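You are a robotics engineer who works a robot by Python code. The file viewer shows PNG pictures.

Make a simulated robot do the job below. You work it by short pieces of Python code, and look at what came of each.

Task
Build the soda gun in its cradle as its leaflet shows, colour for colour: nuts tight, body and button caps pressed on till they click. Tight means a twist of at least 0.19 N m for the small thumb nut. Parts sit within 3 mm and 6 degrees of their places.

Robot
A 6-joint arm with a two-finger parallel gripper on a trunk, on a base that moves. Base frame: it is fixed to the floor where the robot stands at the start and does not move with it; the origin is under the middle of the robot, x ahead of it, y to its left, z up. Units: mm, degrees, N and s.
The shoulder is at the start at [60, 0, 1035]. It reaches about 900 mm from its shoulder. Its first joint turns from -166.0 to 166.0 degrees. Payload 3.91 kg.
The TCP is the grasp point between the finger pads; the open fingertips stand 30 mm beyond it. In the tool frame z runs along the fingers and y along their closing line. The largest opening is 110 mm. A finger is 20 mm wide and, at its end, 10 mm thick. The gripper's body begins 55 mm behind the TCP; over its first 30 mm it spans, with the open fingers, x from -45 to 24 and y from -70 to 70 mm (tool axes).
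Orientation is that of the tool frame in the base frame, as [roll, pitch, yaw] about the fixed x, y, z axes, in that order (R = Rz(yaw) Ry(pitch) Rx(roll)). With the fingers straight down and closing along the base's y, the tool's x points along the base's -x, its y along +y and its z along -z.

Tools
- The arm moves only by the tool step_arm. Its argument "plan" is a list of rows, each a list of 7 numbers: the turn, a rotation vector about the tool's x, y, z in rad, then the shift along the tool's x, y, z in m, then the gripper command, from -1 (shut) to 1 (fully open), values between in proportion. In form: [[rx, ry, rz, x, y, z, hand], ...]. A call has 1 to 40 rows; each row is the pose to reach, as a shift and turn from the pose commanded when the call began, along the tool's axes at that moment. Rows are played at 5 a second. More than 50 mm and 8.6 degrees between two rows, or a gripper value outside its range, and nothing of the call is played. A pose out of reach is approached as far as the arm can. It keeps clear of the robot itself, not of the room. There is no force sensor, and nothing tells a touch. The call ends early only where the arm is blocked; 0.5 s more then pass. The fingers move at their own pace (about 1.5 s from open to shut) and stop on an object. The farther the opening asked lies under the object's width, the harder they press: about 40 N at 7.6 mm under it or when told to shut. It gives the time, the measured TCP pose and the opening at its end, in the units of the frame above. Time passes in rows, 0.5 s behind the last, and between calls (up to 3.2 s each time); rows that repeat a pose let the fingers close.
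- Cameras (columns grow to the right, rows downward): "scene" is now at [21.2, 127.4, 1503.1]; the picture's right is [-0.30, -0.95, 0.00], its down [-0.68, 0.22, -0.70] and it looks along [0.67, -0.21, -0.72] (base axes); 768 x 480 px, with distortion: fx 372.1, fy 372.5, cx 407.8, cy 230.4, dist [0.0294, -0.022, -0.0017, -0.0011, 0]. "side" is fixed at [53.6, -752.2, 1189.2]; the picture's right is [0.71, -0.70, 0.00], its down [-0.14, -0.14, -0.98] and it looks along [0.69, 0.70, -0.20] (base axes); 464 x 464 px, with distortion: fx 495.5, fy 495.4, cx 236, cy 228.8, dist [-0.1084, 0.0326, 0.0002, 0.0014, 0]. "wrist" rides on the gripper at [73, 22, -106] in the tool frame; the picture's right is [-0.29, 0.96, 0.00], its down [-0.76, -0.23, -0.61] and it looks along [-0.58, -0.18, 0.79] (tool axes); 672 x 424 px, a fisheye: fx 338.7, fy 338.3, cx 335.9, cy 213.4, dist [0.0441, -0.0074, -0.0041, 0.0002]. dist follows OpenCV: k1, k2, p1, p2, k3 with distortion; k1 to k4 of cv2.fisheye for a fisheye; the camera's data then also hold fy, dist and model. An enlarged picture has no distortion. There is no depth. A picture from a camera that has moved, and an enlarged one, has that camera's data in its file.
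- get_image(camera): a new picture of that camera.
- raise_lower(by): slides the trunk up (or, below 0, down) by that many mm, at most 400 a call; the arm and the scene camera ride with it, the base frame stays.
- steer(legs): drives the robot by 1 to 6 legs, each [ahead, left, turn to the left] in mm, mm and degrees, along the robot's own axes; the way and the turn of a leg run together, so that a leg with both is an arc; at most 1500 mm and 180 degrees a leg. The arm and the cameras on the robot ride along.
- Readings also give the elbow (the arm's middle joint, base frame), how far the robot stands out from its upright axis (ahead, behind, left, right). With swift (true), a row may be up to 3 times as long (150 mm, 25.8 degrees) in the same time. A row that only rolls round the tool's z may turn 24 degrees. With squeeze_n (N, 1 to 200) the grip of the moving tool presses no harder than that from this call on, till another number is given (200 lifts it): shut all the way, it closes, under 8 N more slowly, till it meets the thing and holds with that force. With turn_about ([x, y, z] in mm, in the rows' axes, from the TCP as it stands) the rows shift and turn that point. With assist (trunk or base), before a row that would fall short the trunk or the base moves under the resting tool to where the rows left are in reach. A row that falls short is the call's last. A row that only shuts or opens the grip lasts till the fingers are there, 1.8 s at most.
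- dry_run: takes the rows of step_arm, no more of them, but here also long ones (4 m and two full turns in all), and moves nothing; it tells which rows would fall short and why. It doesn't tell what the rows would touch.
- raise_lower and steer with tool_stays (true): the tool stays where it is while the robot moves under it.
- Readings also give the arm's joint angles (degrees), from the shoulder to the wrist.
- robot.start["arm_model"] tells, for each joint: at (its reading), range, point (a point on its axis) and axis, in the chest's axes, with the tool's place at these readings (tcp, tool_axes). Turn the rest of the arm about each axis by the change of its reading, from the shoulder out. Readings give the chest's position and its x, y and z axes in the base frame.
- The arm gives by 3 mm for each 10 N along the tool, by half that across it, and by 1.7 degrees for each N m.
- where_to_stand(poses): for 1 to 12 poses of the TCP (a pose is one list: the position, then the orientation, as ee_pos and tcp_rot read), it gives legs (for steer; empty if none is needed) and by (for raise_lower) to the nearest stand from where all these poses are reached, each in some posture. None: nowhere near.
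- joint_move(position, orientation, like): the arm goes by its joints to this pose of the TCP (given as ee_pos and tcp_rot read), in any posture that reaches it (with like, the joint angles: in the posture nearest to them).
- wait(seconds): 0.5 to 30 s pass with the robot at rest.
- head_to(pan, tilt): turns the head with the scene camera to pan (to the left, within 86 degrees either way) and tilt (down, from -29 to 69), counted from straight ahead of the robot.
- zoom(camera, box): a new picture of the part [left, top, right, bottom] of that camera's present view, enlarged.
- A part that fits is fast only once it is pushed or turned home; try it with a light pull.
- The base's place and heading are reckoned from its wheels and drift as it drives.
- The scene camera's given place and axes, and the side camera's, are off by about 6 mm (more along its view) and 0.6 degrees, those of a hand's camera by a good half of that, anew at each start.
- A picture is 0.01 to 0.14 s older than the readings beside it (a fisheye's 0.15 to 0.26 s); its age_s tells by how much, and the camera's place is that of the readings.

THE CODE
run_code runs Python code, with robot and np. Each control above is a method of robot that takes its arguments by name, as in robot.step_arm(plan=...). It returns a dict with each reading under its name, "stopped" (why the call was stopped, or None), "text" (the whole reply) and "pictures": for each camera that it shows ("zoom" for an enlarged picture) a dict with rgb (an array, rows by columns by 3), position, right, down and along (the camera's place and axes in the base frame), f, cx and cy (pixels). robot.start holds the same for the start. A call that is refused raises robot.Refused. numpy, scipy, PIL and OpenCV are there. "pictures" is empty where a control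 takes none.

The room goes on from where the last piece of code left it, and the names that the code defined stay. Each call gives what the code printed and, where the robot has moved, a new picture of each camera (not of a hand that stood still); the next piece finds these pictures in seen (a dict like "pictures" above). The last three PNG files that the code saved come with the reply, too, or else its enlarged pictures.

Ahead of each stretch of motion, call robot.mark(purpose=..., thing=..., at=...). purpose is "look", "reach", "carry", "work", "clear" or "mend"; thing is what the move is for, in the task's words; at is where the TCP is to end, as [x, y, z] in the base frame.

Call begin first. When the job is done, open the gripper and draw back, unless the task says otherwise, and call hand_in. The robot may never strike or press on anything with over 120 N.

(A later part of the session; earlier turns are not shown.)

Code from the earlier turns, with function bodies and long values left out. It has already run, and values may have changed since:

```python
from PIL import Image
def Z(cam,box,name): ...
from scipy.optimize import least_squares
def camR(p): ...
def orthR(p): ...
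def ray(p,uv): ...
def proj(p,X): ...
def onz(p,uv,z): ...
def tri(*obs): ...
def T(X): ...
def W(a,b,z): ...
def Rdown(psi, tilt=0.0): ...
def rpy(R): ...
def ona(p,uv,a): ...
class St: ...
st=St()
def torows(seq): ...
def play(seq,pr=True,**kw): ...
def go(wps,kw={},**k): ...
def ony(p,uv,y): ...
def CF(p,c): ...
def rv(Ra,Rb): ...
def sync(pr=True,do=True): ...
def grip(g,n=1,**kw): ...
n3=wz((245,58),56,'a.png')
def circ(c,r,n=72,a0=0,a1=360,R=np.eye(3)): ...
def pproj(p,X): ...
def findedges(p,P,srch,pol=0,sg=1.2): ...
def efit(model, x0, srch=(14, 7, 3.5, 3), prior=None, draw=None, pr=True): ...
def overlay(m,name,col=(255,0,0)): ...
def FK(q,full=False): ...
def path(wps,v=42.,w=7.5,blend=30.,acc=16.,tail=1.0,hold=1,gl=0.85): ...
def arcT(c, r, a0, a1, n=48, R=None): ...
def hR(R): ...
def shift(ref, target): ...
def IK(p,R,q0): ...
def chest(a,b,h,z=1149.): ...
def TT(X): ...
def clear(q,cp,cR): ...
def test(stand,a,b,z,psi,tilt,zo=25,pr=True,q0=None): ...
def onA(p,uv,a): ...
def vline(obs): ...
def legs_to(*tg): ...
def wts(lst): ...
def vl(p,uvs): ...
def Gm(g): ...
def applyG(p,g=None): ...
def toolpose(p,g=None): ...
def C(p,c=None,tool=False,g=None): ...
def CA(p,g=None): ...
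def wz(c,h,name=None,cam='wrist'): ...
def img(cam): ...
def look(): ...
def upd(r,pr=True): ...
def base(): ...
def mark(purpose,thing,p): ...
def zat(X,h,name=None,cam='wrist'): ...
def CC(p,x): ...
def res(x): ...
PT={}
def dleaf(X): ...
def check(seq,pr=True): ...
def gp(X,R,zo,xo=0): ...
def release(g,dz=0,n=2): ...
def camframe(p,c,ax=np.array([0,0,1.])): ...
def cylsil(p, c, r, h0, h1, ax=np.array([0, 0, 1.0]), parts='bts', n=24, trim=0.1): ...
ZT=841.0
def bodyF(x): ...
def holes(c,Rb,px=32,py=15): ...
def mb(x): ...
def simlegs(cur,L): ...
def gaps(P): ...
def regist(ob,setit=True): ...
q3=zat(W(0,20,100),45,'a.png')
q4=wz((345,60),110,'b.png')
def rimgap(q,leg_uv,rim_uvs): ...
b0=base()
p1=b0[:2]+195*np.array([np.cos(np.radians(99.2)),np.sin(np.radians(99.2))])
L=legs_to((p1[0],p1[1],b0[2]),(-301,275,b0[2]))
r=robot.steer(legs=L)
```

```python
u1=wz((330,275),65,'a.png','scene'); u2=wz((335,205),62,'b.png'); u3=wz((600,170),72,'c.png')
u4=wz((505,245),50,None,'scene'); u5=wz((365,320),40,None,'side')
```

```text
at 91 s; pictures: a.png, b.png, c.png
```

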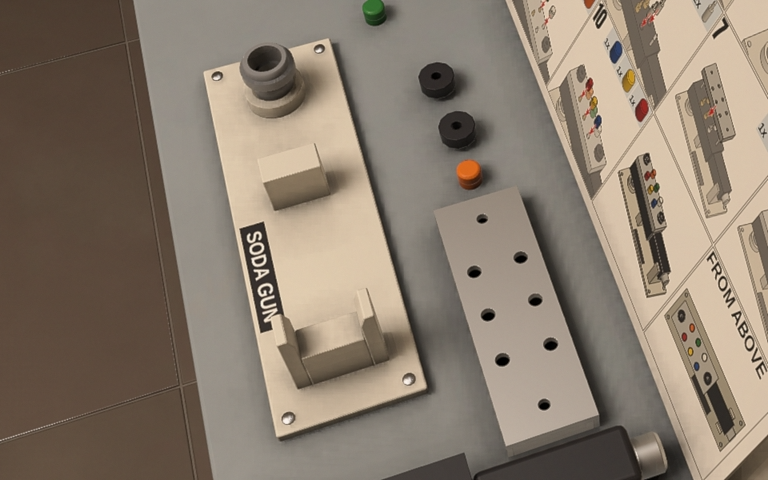

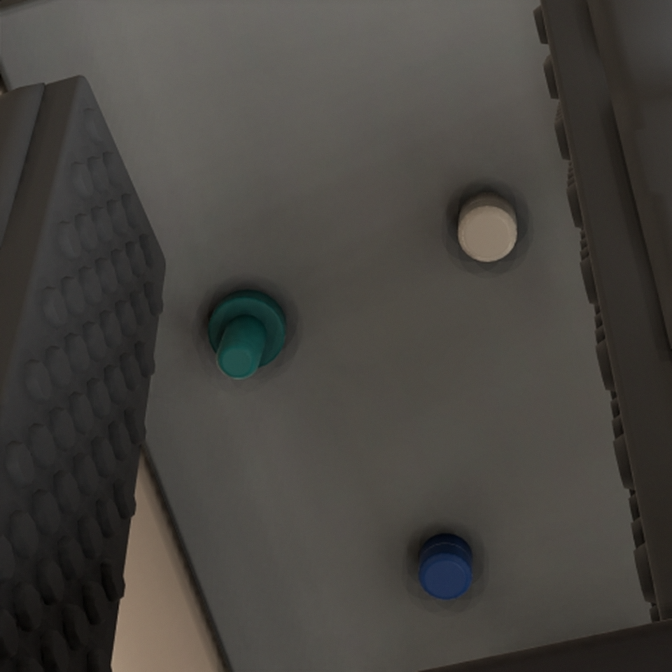

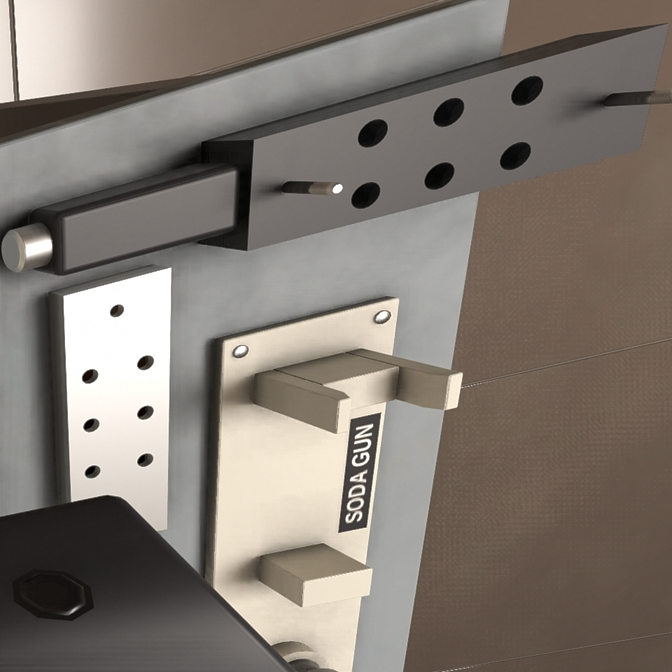

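```python
Image.fromarray(u4['rgb']).save('a.png'); Image.fromarray(u5['rgb']).save('b.png')
```

```text
at 91 s; pictures: a.png, b.png
```

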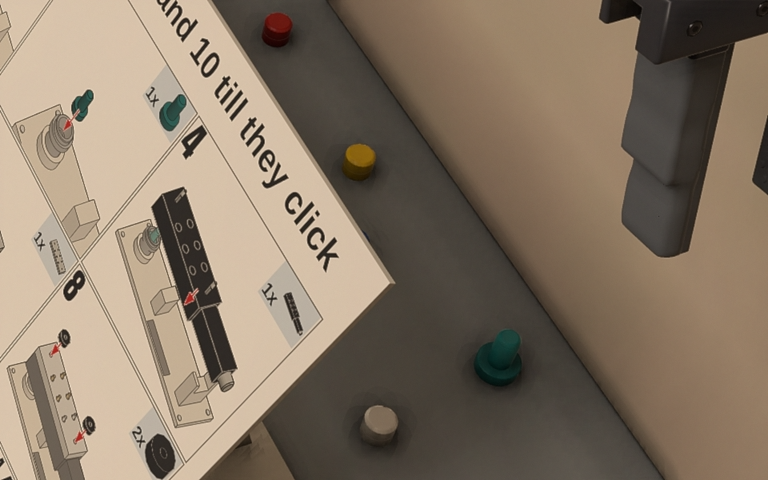

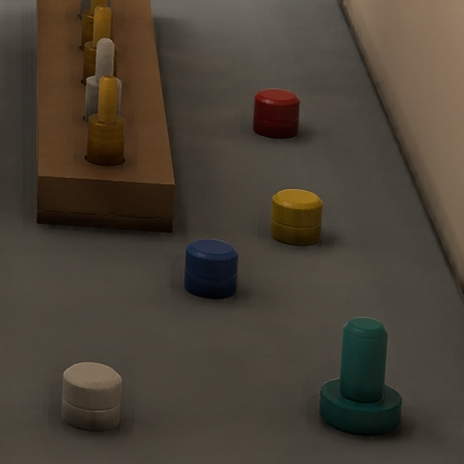

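```python
o1=[(u1,'scr1',(409,379)),(u1,'scr2',(289,418)),(u1,'scr3',(217,76)),(u1,'scr4',(320,49)),(u1,'pR',(544,404)),(u1,'pL',(482,218)),(u1,'pn1',(502,359)),(u1,'pn2',(488,315)),(u1,'pn3',(474,272)),(u1,'pf1',(550,344)),(u1,'pf2',(535,299)),(u1,'pf3',(520,257))]
o2=[(u3,'scr1',(240,351)),(u3,'scr2',(383,316)),(u3,'pR',(117,310)),(u3,'pn1',(145,362)),(u3,'pn2',(145,412)),(u3,'pn3',(145,459)),(u3,'pf1',(90,376)),(u3,'pf2',(91,425)),(u3,'pf3',(92,471))]
regist(o2,False); regist(o1,False); regist(o1+o2); print(base())
U2,U4,U5,U1=CA(u2),CA(u4),CA(u5),CA(u1)
for k,ob in [('diff',[(U2,(238,359)),(U4,(509,338)),(U5,(366,325))]),('white',[(U2,(488,233)),(U4,(381,418)),(U5,(92,372))]),('blue',[(U2,(446,575)),(U5,(212,247))]),('yellow',[(U4,(360,155)),(U5,(298,197))]),('red',[(U4,(278,23)),(U5,(277,96))])]:
    X,e=tri(*ob); PT[k]=T(X); print(k,T(X),e)
for uv in [(330,3),(665,478)]: print('wall',T(onz(U4,uv,841)))
print('leaf corner',T(tri((U4,(392,284)),(CA(wz((290,180),25,None,'side')),(166,333)))[0]))
for k,uv,z in [('nutA',(436,76),856),('nutB',(456,126),856),('orange',(469,170),854),('green',(374,7),854),('nozP',(266,58),887.8)]: print(k,T(onz(U1,uv,z)))
```

```text
G [9.09 2.02 0.73] res mm [-0.2 -0.8 -3.9  0.9 -0.4  0.5  0.2  0.1  0.5 -0.4  0.2  0.1 -0.2 -0.2  0.6 -0.2  0.5 -0.1]
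G [8.24 1.2  0.93] res mm [ 0.1  0.1 -0.2 -0.6  0.7  0.5 -0.7 -0.2 -0.  -0.1 -0.2  0.3  0.   0.2 -0.3 -0.1  0.1 -0.4  0.3 -0.1 -0.1  0.2  0.3  0.2]
G [8.81 1.36 0.96] res mm [-0.1  0.6 -0.3 -0.   0.7  0.9 -0.7  0.2 -0.1  0.5 -0.2  0.8 -0.1  0.8 -0.4  0.4 -0.   0.2  0.2  0.5 -0.2  0.8  0.3  0.8 -0.3  0.1 -4.1  2.2 -0.2  0.8  0.2
  0.6  0.3  0.1 -0.1  0.6 -0.2  0.1  0.4  0.1  0.1  0.3]
[-300.07  276.21   15.06]
diff [110.95 573.96 869.92] [0.84, 1.03, 1.38]
white [ 98.42 500.41 855.65] [0.85, 0.92, 0.97]
blue [196.33 539.36 856.09] [0.77, 0.77]
yellow [247.91 569.87 854.32] [1.09, 1.09]
red [349.89 572.28 853.91] [0.91, 0.91]
wall [363.89 614.52 841.  ]
wall [ 31.42 618.1  841.  ]
leaf corner [  29.52  409.85 1105.4 ]
nutA [368.88 190.3  856.  ]
nutB [322.54 192.87 856.  ]
orange [286.28 192.31 854.  ]
green [447.55 163.27 854.  ]
nozP [395.65  85.11 887.8 ]
at 91 s; pictures: 271_zoom.png
```

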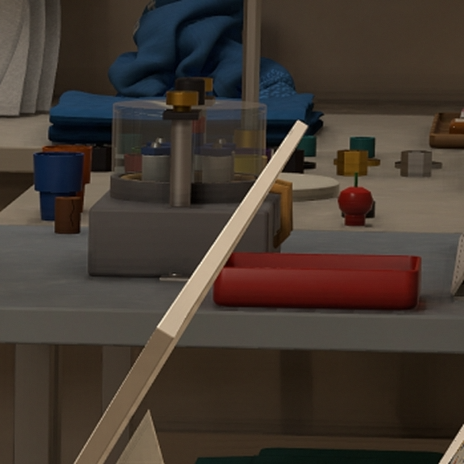

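```python
def segd(Y,p0,p1):
    d=p1-p0; t=np.clip((Y-p0)@d/(d@d),0,1); return np.linalg.norm(Y-p0-t[:,None]*d,axis=1)
def dleaf(X):
    Y=TT(X); d2=segd(Y[:,1:],np.array([255,841.]),np.array([411,1106.]))
    d=np.sqrt(d2**2+np.maximum(0,np.maximum(24-Y[:,0],Y[:,0]-449))**2)
    g=segd(Y[:,1:],np.array([442,841.]),np.array([392,1068.])); inside=(Y[:,2]<1068)&(Y[:,1]<442-(Y[:,2]-841)*50/227)&(Y[:,1]>255+(Y[:,2]-841)*156/265); g=np.where(inside,0,g)
    for ag in (112,364): d=np.minimum(d,np.hypot(g,np.maximum(0,np.abs(Y[:,0]-ag)-4)))
    return d
WALL=616.
def okc(c,lf=10,wl=8): return c[0]>lf and c[1]>wl and c[3]<1 and c[2]<22
Rg=Rdown(90,13); dif=np.r_[PT['diff'][:2],865]; pg=gp(W(*dif),Rg,24.5); pre=pg+[0,0,28]
seq=path([(W(60,535,1160),Rdown(60,5),28),(W(108,566,1080),Rg,26),(pre,Rg,26)],hold=2); c=check(seq)
if okc(c):
    mark('reach','diffuser',pg); play(seq); sync(do=False)
    m1=zat(W(*dif)-[0,0,8],30,'a.png'); k4=wz((385,330),28,'b.png','side')
```

```text
rows 23 leaf (25, 'hand', 15) wall 11 max joint step 10.4 ik err 0.0 min|q5| 29.0 min q3 94.0 end [ 18.  49.   0.  96. -22.  29.  76.]
t 95.8 stop None T [111.45 567.21 917.2 ] grip 26.6 q [17.8, 48.8, 0.0, 96.8, -22.7, 29.2, 76.6]
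actual [110.45 566.84 917.53] minus cmd [-0.5  -1.61  0.66] rot [ 0.09 -0.1  -0.01]
at 96 s; pictures: scene, wrist, side, a.png, b.png
```

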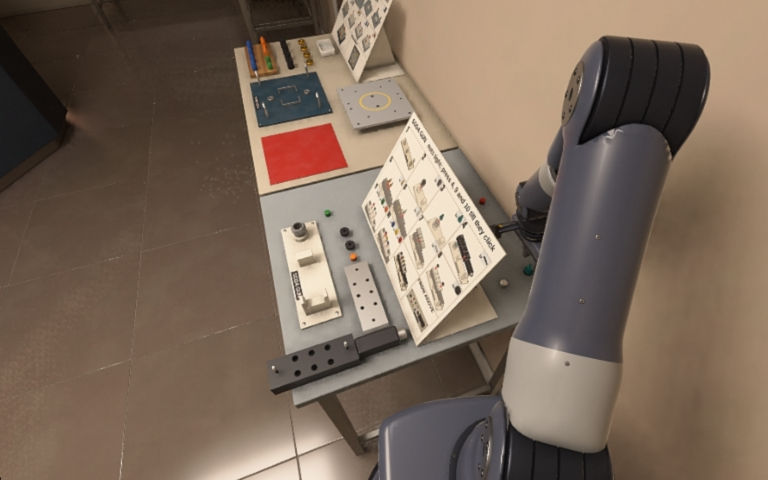

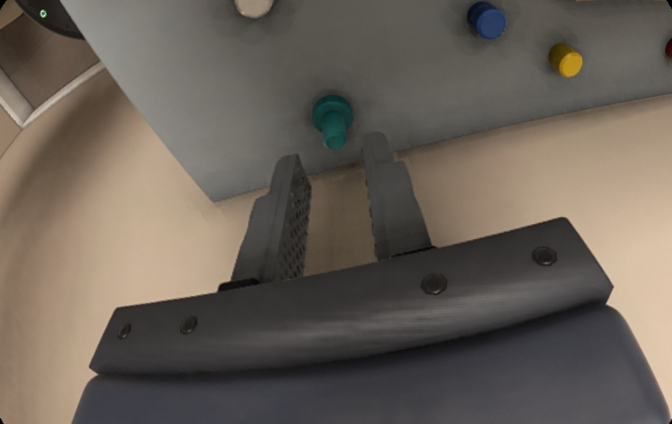

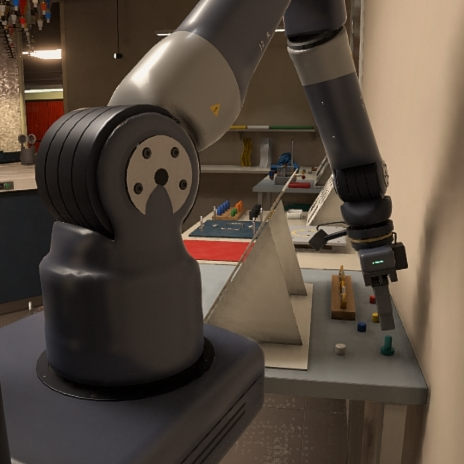

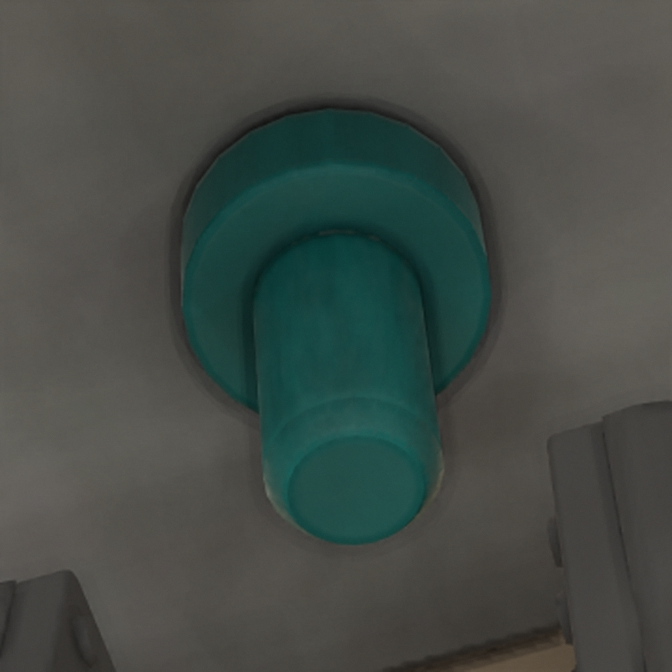

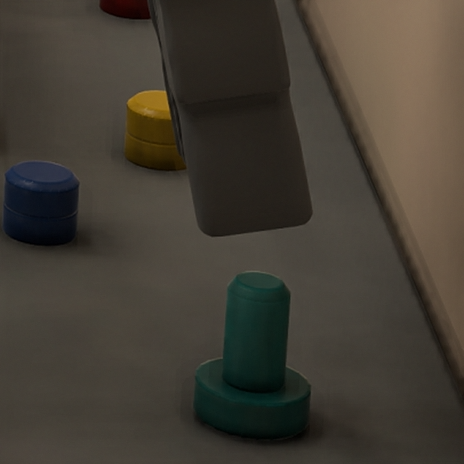

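```python
M1=CA(m1); X=T(onz(M1,(356,489),870)); print(X)
def difm(p,c,r1,r2,h1,h2,r3=None,ax=np.array([0,0,1.]),top=True):
    F,d=camframe(p,c,ax)
    o=cylsil(p,c,r1,0.2,h1,ax,'b')+[(p,circ(c+ax*h1,r1,16,95,135,F),0),(p,circ(c+ax*h1,r1,16,-135,-95,F),0)]+cylsil(p,c,r2,h1+8,h2-3,ax,'s')
    if top: o.append((p,circ(c+ax*h2,r3,24,R=F),0))
    return o
xd=efit(lambda x:difm(M1,W(x[0],x[1],ZT),*x[2:]),[X[0],X[1],10.5,5.7,6,29,4.2],srch=(20,10,5,3),draw='a.png')
pg=shift([0,0,24.5],W(xd[0],xd[1],865)); print(T(pg)-T(st.cp))
go([(pg,None,22)],hold=0)
look(); m1=zat(W(xd[0],xd[1],857),30); M1=CA(m1)
xd2=efit(lambda x:difm(M1,W(x[0],x[1],ZT),*xd[2:]),xd[:2],srch=(30,20,10,5,3),draw='b.png')
d=st.aR.T@(W(xd2[0],xd2[1],865)-st.ap); print('in tool',d)
if abs(d[0])<3 and abs(d[1])<2:
    grip(0,squeeze_n=20); look(); m1=zat(W(xd[0],xd[1],857),30,'c.png')
```

```text
[110.95 576.42 870.  ]
fit [110.72 577.36  10.84   5.9    7.06  27.98   4.45] med res 0.39 n 104 / 104
[  0.31   5.05 -28.65]
t 97.2 stop None T [109.06 572.   889.6 ] grip 22.7 q [18.3, 53.0, 0.0, 95.8, -25.2, 26.2, 78.8]
fit [111.56 577.82] med res 1.04 n 100 / 104
in tool [ 0.41  1.07 24.51]
t 98.6 stop None T [109.34 571.94 889.7 ] grip 10.9 q [18.3, 52.9, 0.0, 96.0, -25.5, 26.0, 79.2]
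at 99 s; pictures: scene, wrist, side, a.png, b.png, c.png
```

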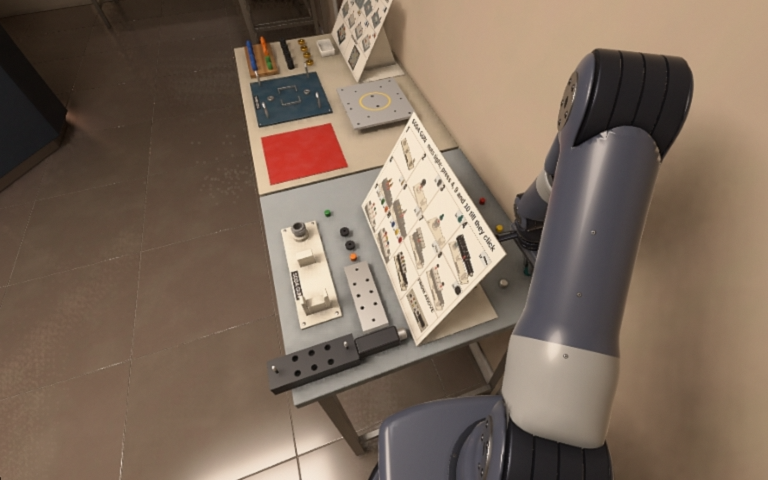

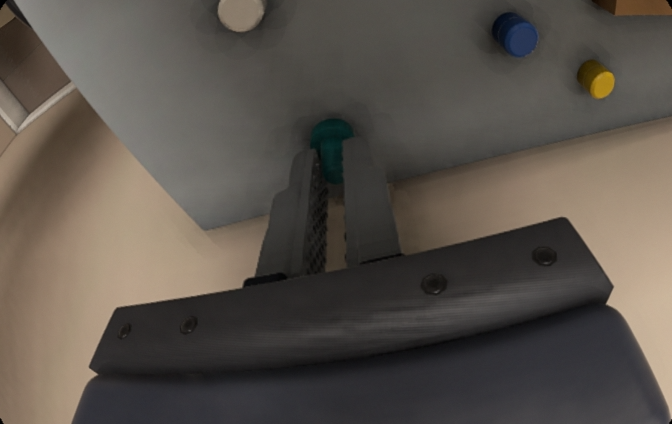

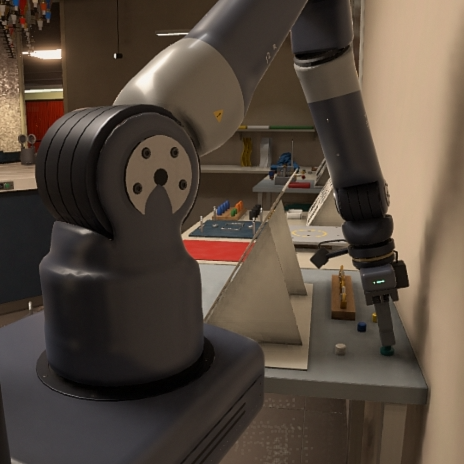

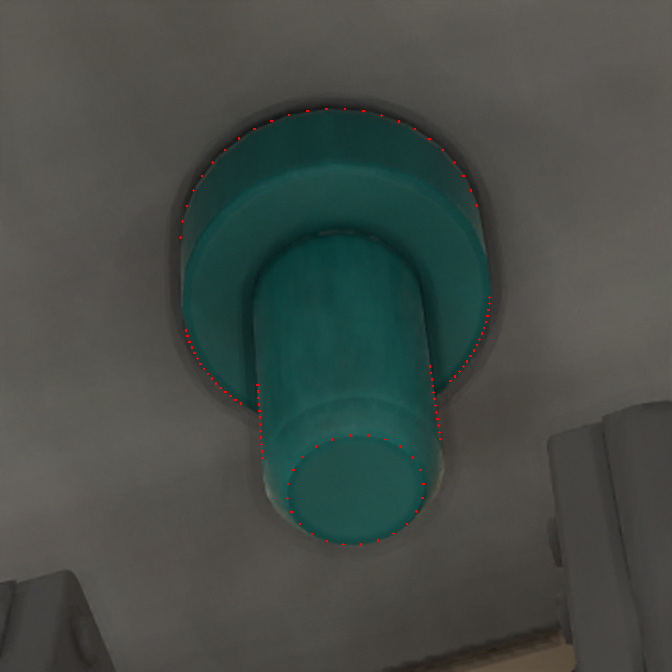

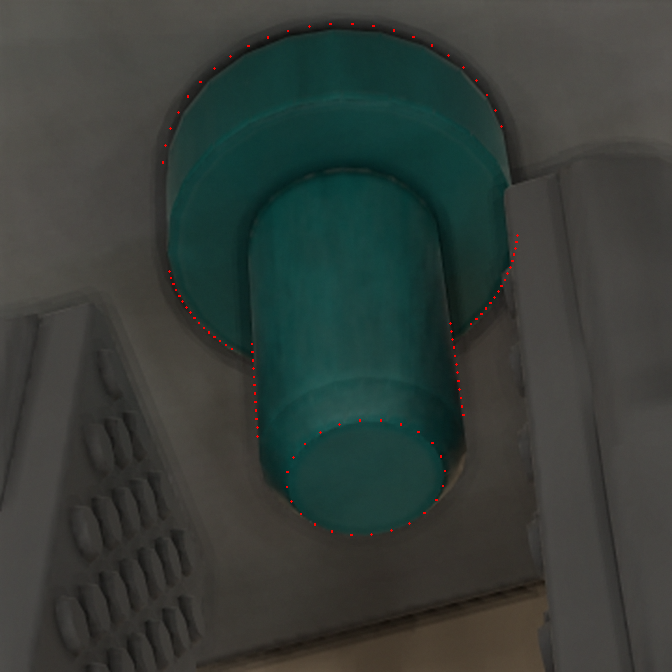

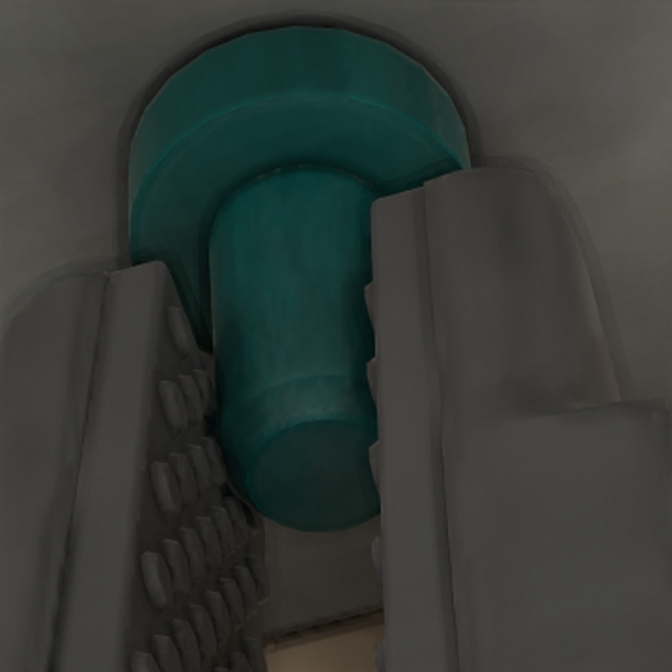

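```python
Mt=C(m1,tool=True); axT=st.aR.T@np.array([0,0,1.]); c0=st.aR.T@(W(xd2[0],xd2[1],ZT)-st.ap); print(c0,axT)
def dift(p,c,ax):
    F,d=camframe(p,c,ax)
    return [(p,circ(c+ax*.2,10.78,30,-80,75,F),0),(p,circ(c+ax*7,10.78,24,-60,60,F),0),(p,circ(c+ax*28,4.42,20,30,270,F),0)]
ct_=efit(lambda x:dift(Mt,x,axT),c0,srch=(30,15,8,4,3),draw='a.png')
print('world',T(st.ap+st.aR@ct_))
Rp=Rdown(0,13); nz=np.array([395.0,84.8,887.0]); pp=W(nz[0],nz[1],nz[2]+14)-Rp@ct_
seq=path([(W(110,569,1150),None,None),(W(130,480,1205),Rdown(65,13),None),(W(230,300,1190),Rdown(25,13),None),(pp+[0,0,50],Rp,None),(pp,Rp,None)],hold=2); c=check(seq)
if okc(c,wl=5):
    mark('carry','diffuser',pp-[0,0,27]); play(seq); sync(do=False)
    m1=zat(W(*nz)+[0,0,10],50,'b.png')
```

```text
[ 3.35  1.95 49.28] [-0.23  0.   -0.97]
fit [ 4.65  0.29 48.78] med res 0.67 n 70 / 74
world [109.89 576.44 841.2 ]
rows 31 leaf (28, 'hand', 3) wall 11 max joint step 6.9 ik err 0.0 min|q5| 27.0 min q3 46.0 end [-35.  68.   0.  46.  -5.  54.  23.]
t 105.6 stop None T [387.77  84.35 949.8 ] grip 10.9 q [-34.9, 67.4, 0.0, 47.1, -5.7, 53.3, 22.7]
actual [387.22  83.64 949.73] minus cmd [-1.33 -1.45  0.16] rot [-0.16  0.13  0.05]
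at 106 s; pictures: scene, wrist, side, a.png, b.png
```

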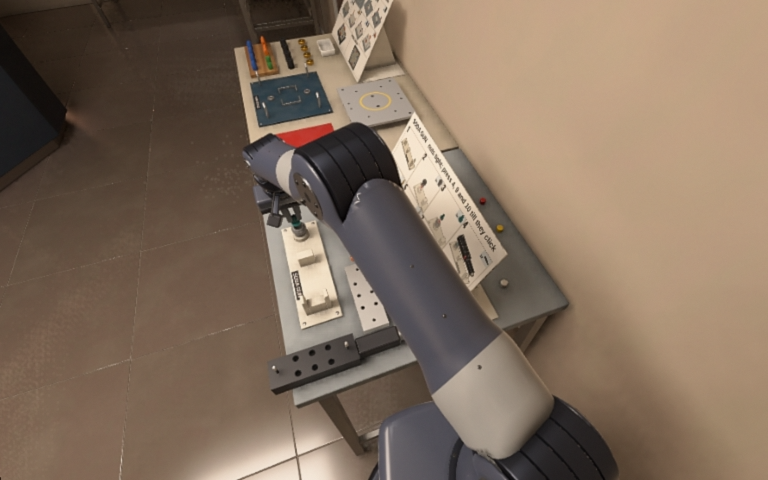

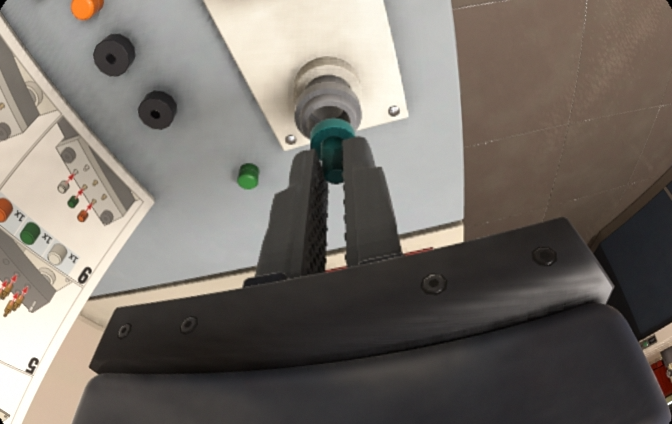

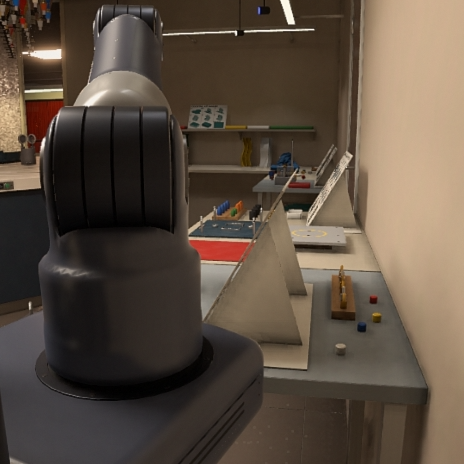

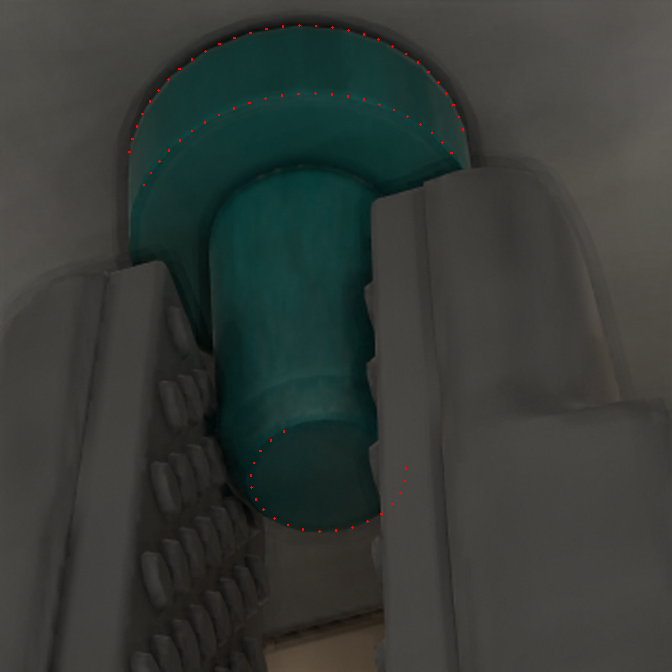

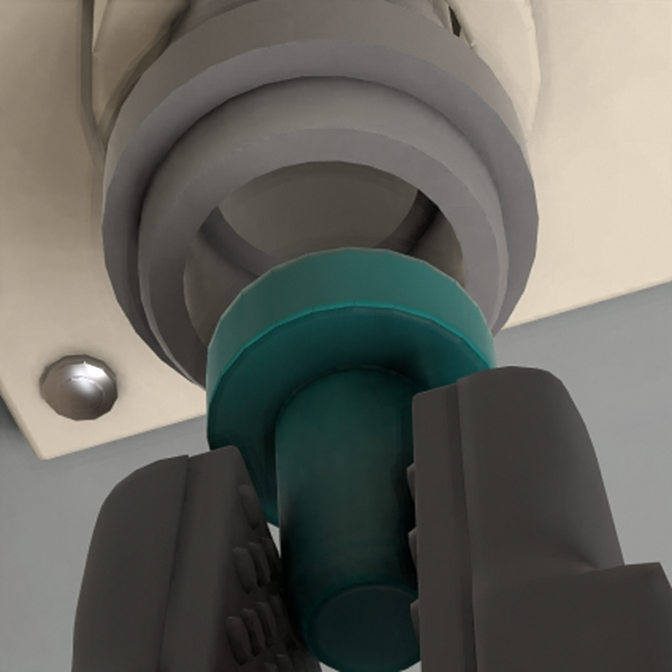

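```python
def meas_noz(m,z0=886.2,free=False,draw=None,a0=-100,a1=100):
    M=CA(m); F,d=camframe(M,W(*nz))
    f=lambda x:[(M,circ(W(x[0],x[1],x[2] if free else z0),11.25,40,a0,a1,F),0)]
    return efit(f,[nz[0],nz[1],z0] if free else nz[:2],srch=(30,15,8,4,3),draw=draw)
nz[:2]=T(onz(CA(m1),(325,278),886.2))[:2]; print(nz)
print(meas_noz(m1,free=True)); xz=meas_noz(m1,draw='a.png'); nz[:2]=xz
Mt=C(m1,tool=True); ct2=efit(lambda x:dift(Mt,x,axT),ct_,srch=(8,4,3),prior=lambda x:[(x[2]-ct_[2])*20])
print('held',T(st.ap+st.aR@ct2))
go([(shift(ct2,W(nz[0],nz[1],886.2+4.5)),None,None)],hold=2); sync(do=False)
m1=zat(W(nz[0],nz[1],886),40,'b.png'); k4=zat(W(nz[0],nz[1],890),10,'c.png','scene')
```

```text
[395.92  85.29 887.  ]
fit [395.56  85.32 887.68] med res 0.15 n 40 / 40
[395.56  85.32 887.68]
fit [396.46  85.53] med res 0.36 n 39 / 40
fit [ 4.56  0.16 48.77] med res 0.66 n 65 / 75
held [393.86  83.6  901.2 ]
t 106.9 stop None T [388.73  85.6  940.7 ] grip 10.9 q [-34.6, 68.5, 0.0, 46.5, -5.7, 52.7, 22.5]
actual [389.43  86.55 940.48] minus cmd [-1.73 -0.47  1.4 ] rot [-0.27  0.07  0.01]
at 107 s; pictures: scene, wrist, side, a.png, b.png, c.png
```

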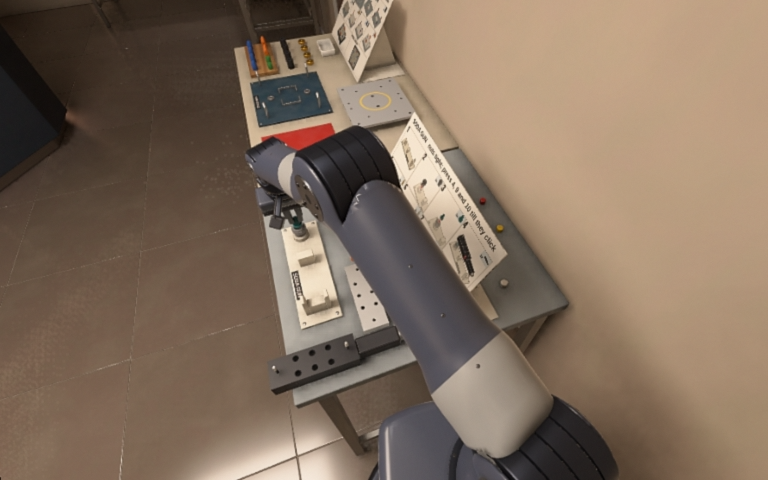

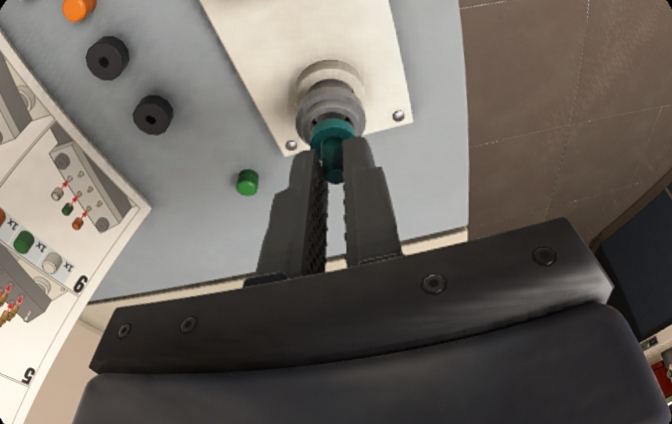

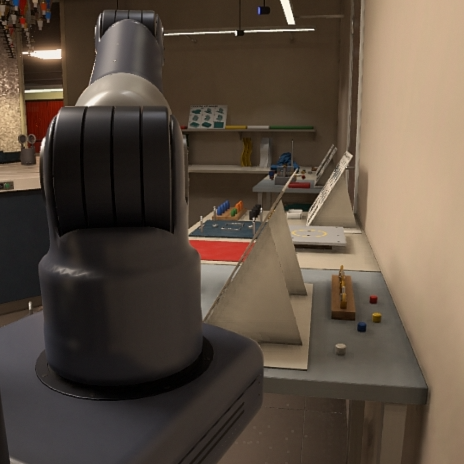

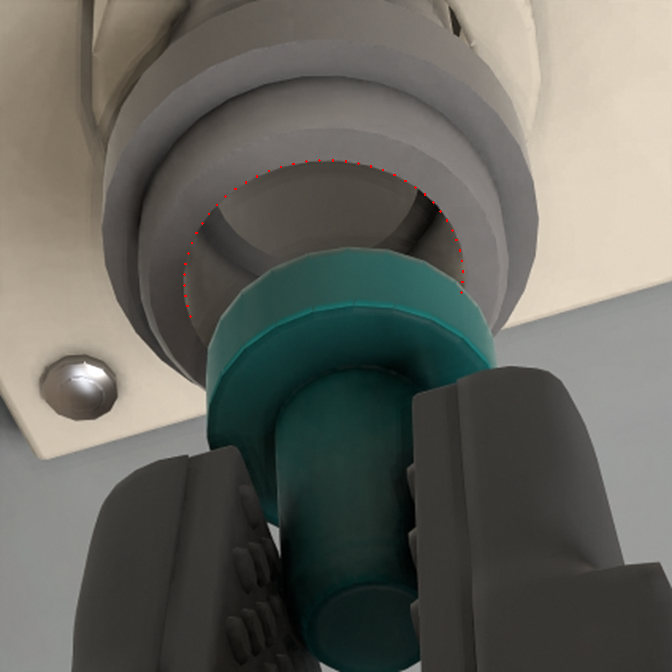

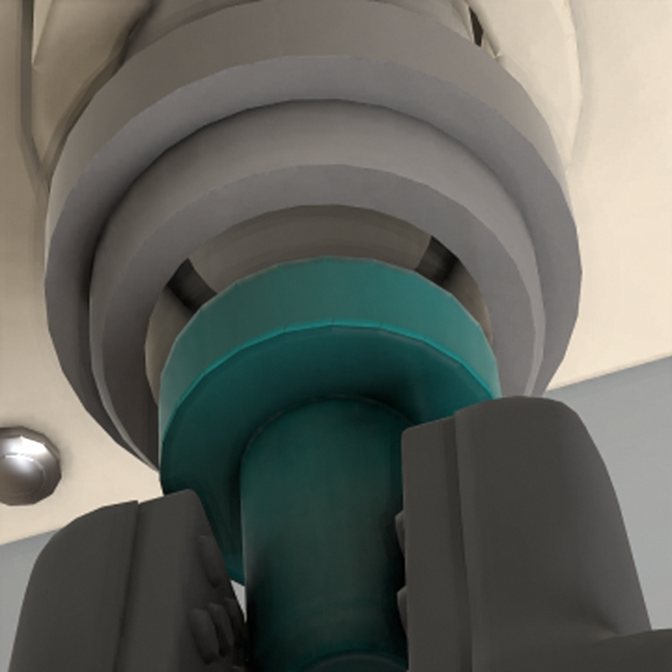

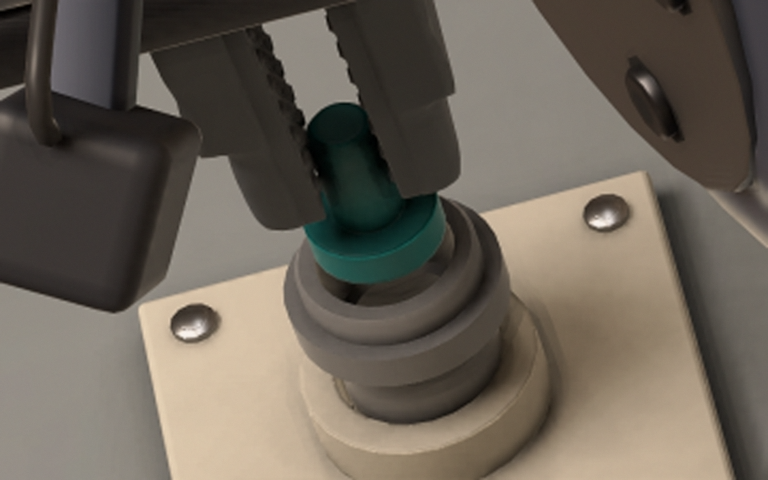

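```python
print(meas_noz(m1,free=True)); xz=meas_noz(m1,887.5); nz[:2]=xz
print('held',T(st.ap+st.aR@ct2))
N3=CF(n3,np.zeros(6)) if False else C(n3,g=np.zeros(3))
x0=efit(lambda x:[(N3,circ(W(x[0],x[1],x[2]),11.25),0)],[31,50,880],srch=(30,15,7,3))
Fq,_=camframe(N3,W(*x0))
for uv in [(243,320),(300,462),(410,503)]:
    o,d=ray(N3,uv); t=least_squares(lambda t:np.linalg.norm((o+d*t[0]-W(*x0))[:2])-11.25,[(x0[2]-13-o[2])/d[2]]).x[0]; print('ledge depth',x0[2]-(o+d*t)[2])
go([(shift(ct2,W(nz[0],nz[1],888.5)),None,None),(shift(ct2,W(nz[0],nz[1],879.0)),None,None)],v=5,blend=1); sync(do=False)
m1=zat(W(nz[0],nz[1],890),40,'b.png'); Mt=C(m1,tool=True)
print('held',T(st.ap+st.aR@ct2))
```

```text
fit [395.8   86.86 887.52] med res 0.24 n 39 / 40
[395.8   86.86 887.52]
fit [395.81  86.86] med res 0.24 n 39 / 40
held [396.01  86.61 891.94]
fit [ 30.08  50.6  879.77] med res 0.16 n 72 / 72
ledge depth 16.41127934003464
ledge depth 14.191345365642405
ledge depth 15.622133757237066
t 108.0 stop None T [391.62  85.62 927.8 ] grip 10.9 q [-34.6, 70.1, 0.0, 45.9, -5.7, 51.8, 22.5]
actual [391.12  84.77 926.72] minus cmd [ 0.17 -2.5   0.58] rot [-0.21  0.17  0.11]
held [397.79  84.77 878.19]
at 108 s; pictures: scene, wrist, side, b.png
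```

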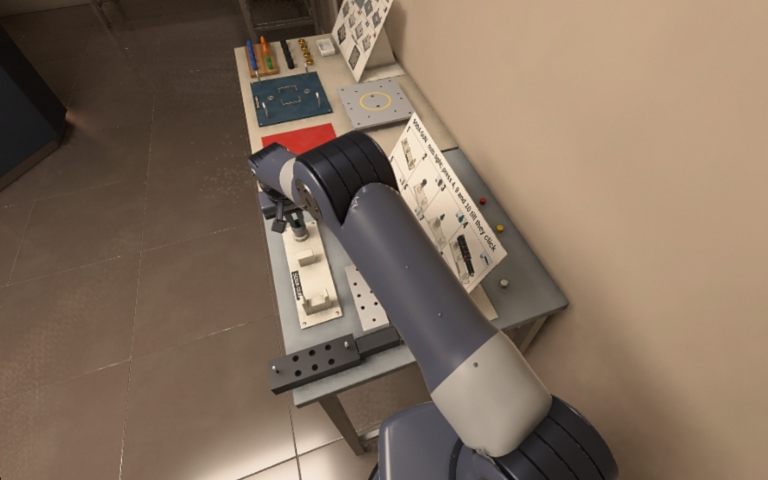

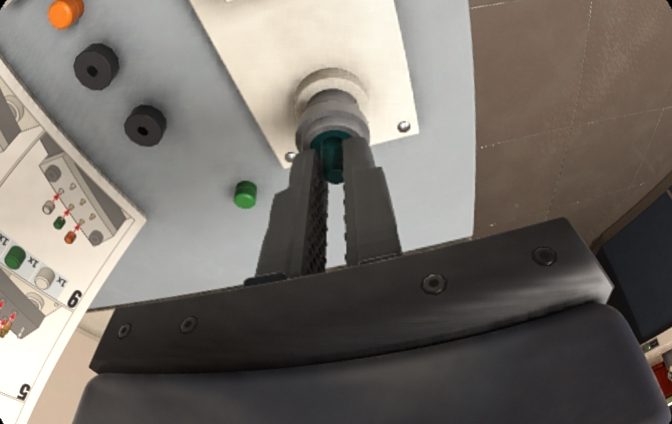

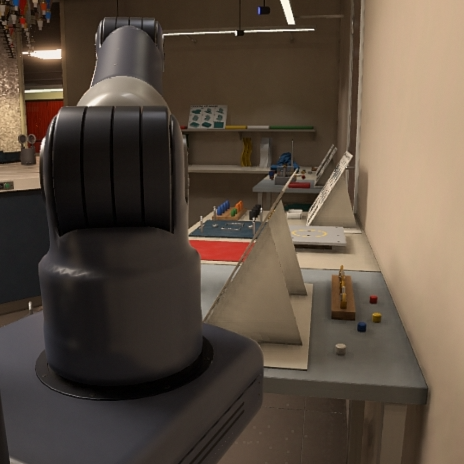

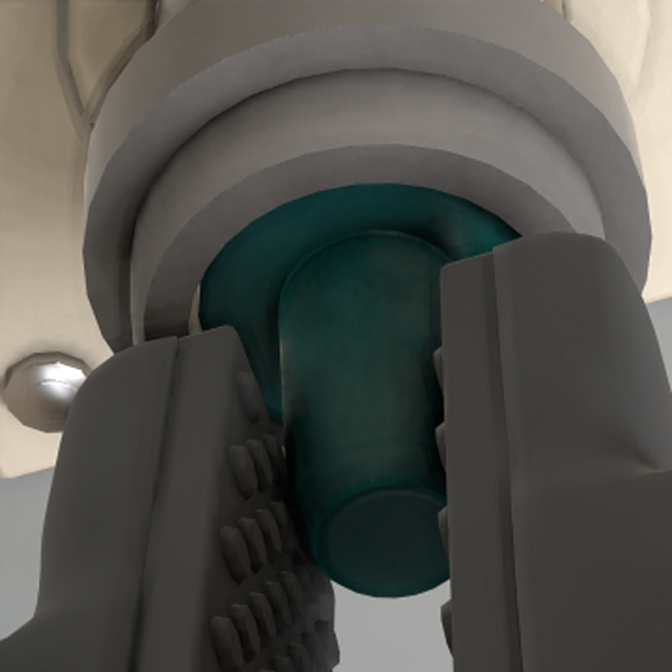

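```python
go([(st.cp+[0,0,-6.3],None,None)],v=5,hold=0)
play([(st.cp,st.cR,24)],pr=False)
mark('clear','diffuser',st.cp+[0,0,45])
go([(st.cp+[0,0,25],None,None),(W(385,85,975),Rdown(0,5),40)],hold=2,blend=10); sync(do=False)
m1=zat(W(nz[0],nz[1],880),55,'a.png'); k4=zat(W(nz[0],nz[1],890),10,'b.png','scene')
```

```text
t 109.0 stop None T [389.9   84.94 920.6 ] grip 10.9 q [-34.7, 70.6, 0.0, 45.8, -5.7, 51.4, 22.6]
t 111.3 stop None T [382.92  84.21 976.  ] grip 42.4 q [-34.0, 68.8, 0.0, 38.2, -1.6, 68.2, 19.4]
actual [383.23  84.25 976.25] minus cmd [-1.77 -0.75  1.25] rot [ 0.04 -0.11  0.  ]
at 111 s; pictures: scene, wrist, side, a.png, b.png
```

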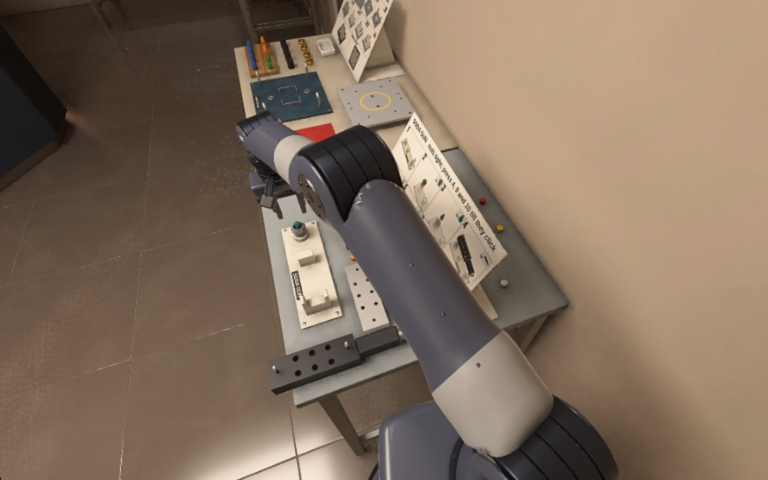

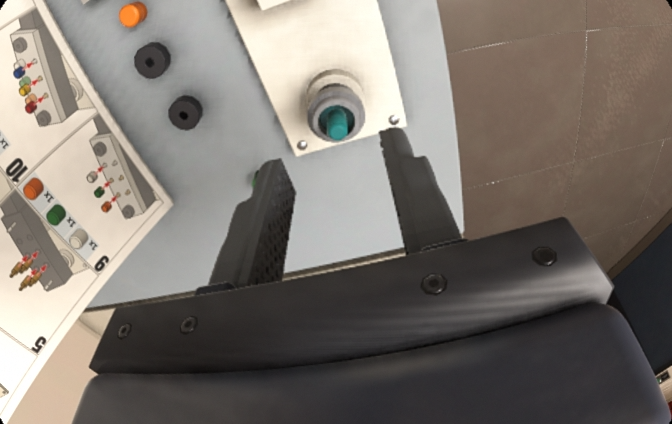

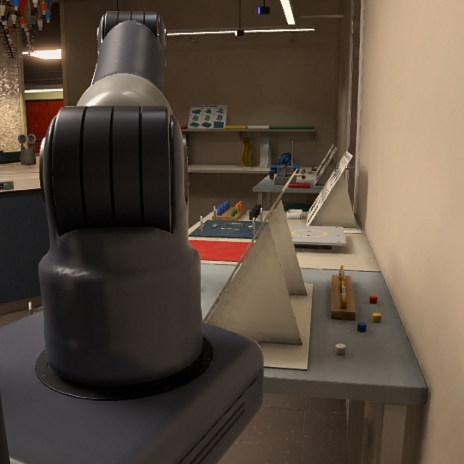

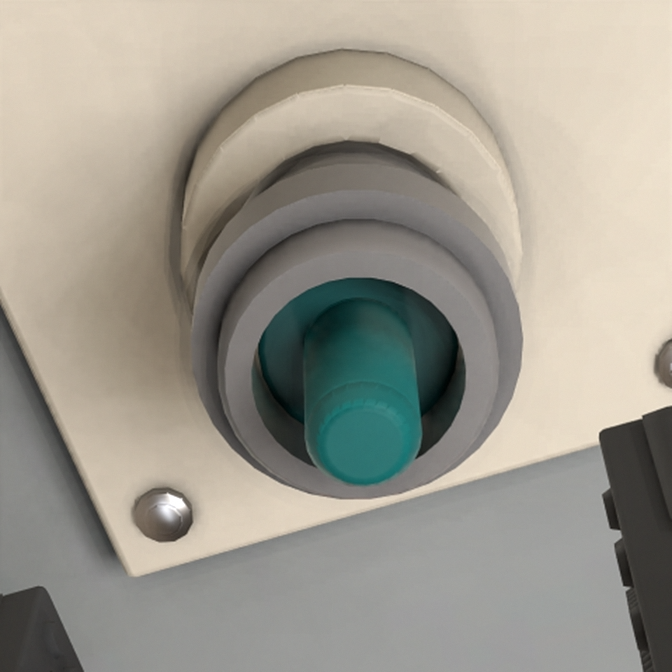

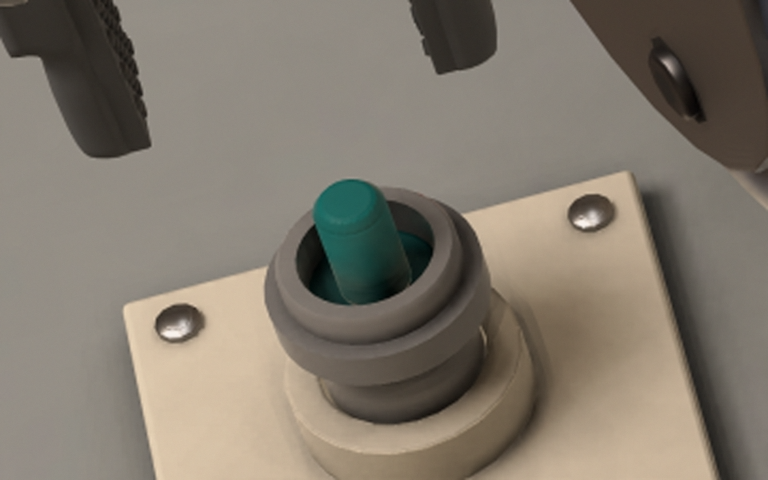

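```python
M1=CA(m1); F,_=camframe(M1,W(*nz))
X=T(onz(M1,(358,372),887.5))
xz=efit(lambda x:[(M1,circ(W(*x[:3]),11.25,40,-140,140,F),0)],[X[0],X[1],887.5],srch=(20,10,4,3))
c=W(*xz[:2],0)
def nzm(x): return [(M1,circ(c+[0,0,xz[2]],x[0],30,-120,120,F),0),(M1,circ(c+[0,0,x[1]],x[2],24,-60,60,F),0),(M1,circ(c+[0,0,x[1]],x[3],24,-70,70,F),0),(M1,circ(c+[0,0,x[4]],x[3],24,-50,50,F),0),(M1,circ(c+[0,0,x[5]],4.42,24,R=F),0)]
xx=efit(nzm,[14.3,881,15,18,873,900],srch=(10,5,3),draw='a.png')
m6=wz((165,65),70,'b.png'); m7=wz((348,130),62,'c.png')
for k,ob in [('blockFR',[(u1,(264,181)),(u3,(368,565))]),('blockBR',[(u1,(321,171)),(u3,(303,578))]),('blockBL',[(u1,(314,143)),(u3,(308,606))]),('forkF top',[(u1,(284,346)),(u3,(448,375))]),('fork floor F',[(u1,(300,357)),(u3,(398,365))])]:
    X,e=tri(*[(CA(p),uv) for p,uv in ob]); print(k,T(X),e)
```

```text
fit [396.03  84.74 887.1 ] med res 0.1 n 40 / 40
fit [ 14.66 881.13  14.86  17.81 874.19 901.02] med res 0.33 n 121 / 126
blockFR [298.92  67.38 882.82] [1.4, 1.4]
blockBR [297.32 102.42 882.5 ] [0.65, 0.65]
blockBL [314.95 102.56 888.39] [0.04, 0.04]
forkF top [170.9   62.03 902.55] [0.39, 0.39]
fork floor F [170.58  67.36 883.22] [1.14, 1.14]
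at 111 s; pictures: a.png, b.png, c.png
```

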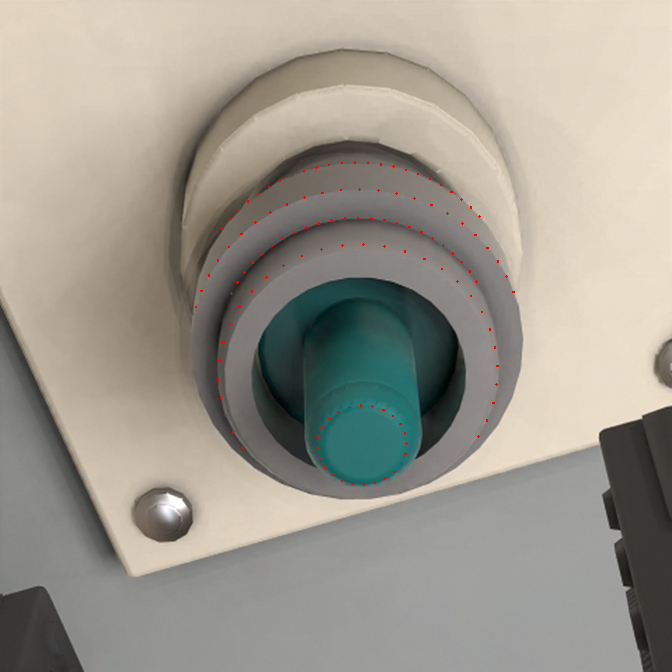

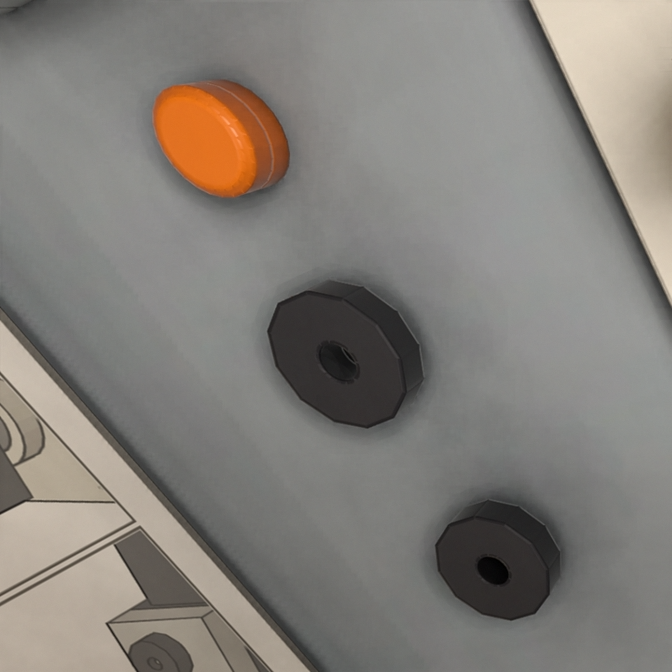

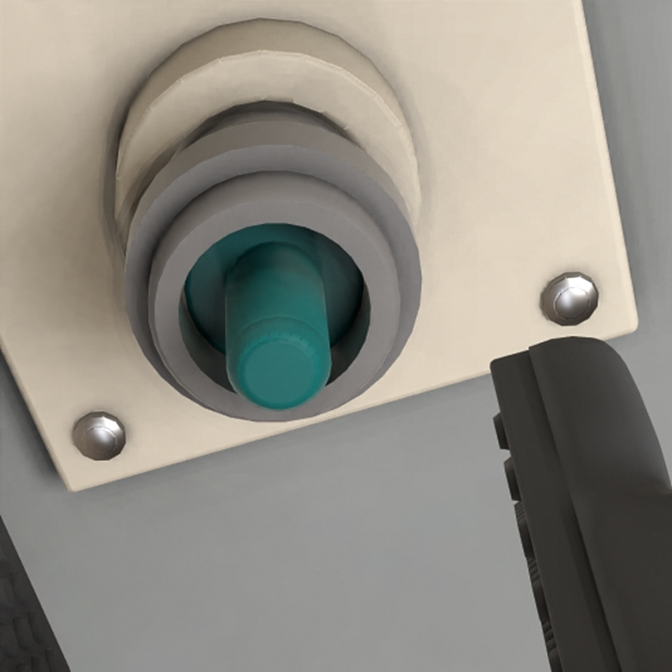

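```python
M6,M7=CA(m6),CA(m7); LM={'noz':xz.copy()}
for k,M,uv,z,r in [('nutA',M6,(493,569),855.2,3.3),('nutB',M6,(338,361),855.2,3.6),('s4',M7,(99,435),847.3,4.0),('s3',M7,(570,298),847.3,4.0)]:
    X=T(onz(M,uv,z)); x=efit(lambda x:[(M,circ(W(x[0],x[1],z),x[2],36),0)],[X[0],X[1],r],srch=(8,4,3)); LM[k]=np.r_[x[:2],z,x[2]]
for uv in [(582,3),(637,325),(72,490),(2,355)]: print('edge',T(onz(M7,uv,847.1)))
print('edge',T(onz(M6,(532,2),847.1)),T(onz(M6,(671,305),847.1)))
print(LM)
Rg=Rdown(-90); pg=W(55,87,881)
seq=path([(W(120,87,985),Rdown(-70),70),(pg+[0,0,62],Rg,78)],hold=2); c=check(seq)
if okc(c):
    mark('reach','body',pg); play(seq); sync(do=False)
    m1=zat(W(55,58,874),80,'a.png')
```

```text
fit [369.76 190.88   3.25] med res 0.12 n 36 / 36
fit [323.92 193.4    3.73] med res 0.2 n 35 / 36
fit [427.03 120.23   4.11] med res 0.31 n 35 / 36
fit [426.25  48.57   4.18] med res 0.26 n 36 / 36
edge [386.75  40.07 847.1 ]
edge [433.36  39.8  847.1 ]
edge [434.84 127.51 847.1 ]
edge [410.34 128.85 847.1 ]
edge [288.27 129.72 847.1 ] [335.08 129.41 847.1 ]
{'noz': array([396.03,  84.74, 887.1 ]), 'nutA': array([369.76, 190.88, 855.2 ,   3.25]), 'nutB': array([323.92, 193.4 , 855.2 ,   3.73]), 's4': array([427.03, 120.23, 847.3 ,   4.11]), 's3': array([426.25,  48.57, 847.3 ,   4.18])}
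rows 19 leaf (151, 'tip', 0) wall 272 max joint step 7.5 ik err 0.0 min|q5| 32.0 min q3 39.0 end [-50.  39.   0. 109.   0.  32. -55.]
t 115.2 stop None T [ 51.41  86.55 943.1 ] grip 77.4 q [-50.2, 39.5, 0.0, 108.6, 0.0, 32.0, -54.8]
actual [ 52.85  86.9  942.78] minus cmd [-2.15 -0.1  -0.22] rot [-0.2  -0.17 -0.1 ]
at 115 s; pictures: scene, wrist, side, a.png
```

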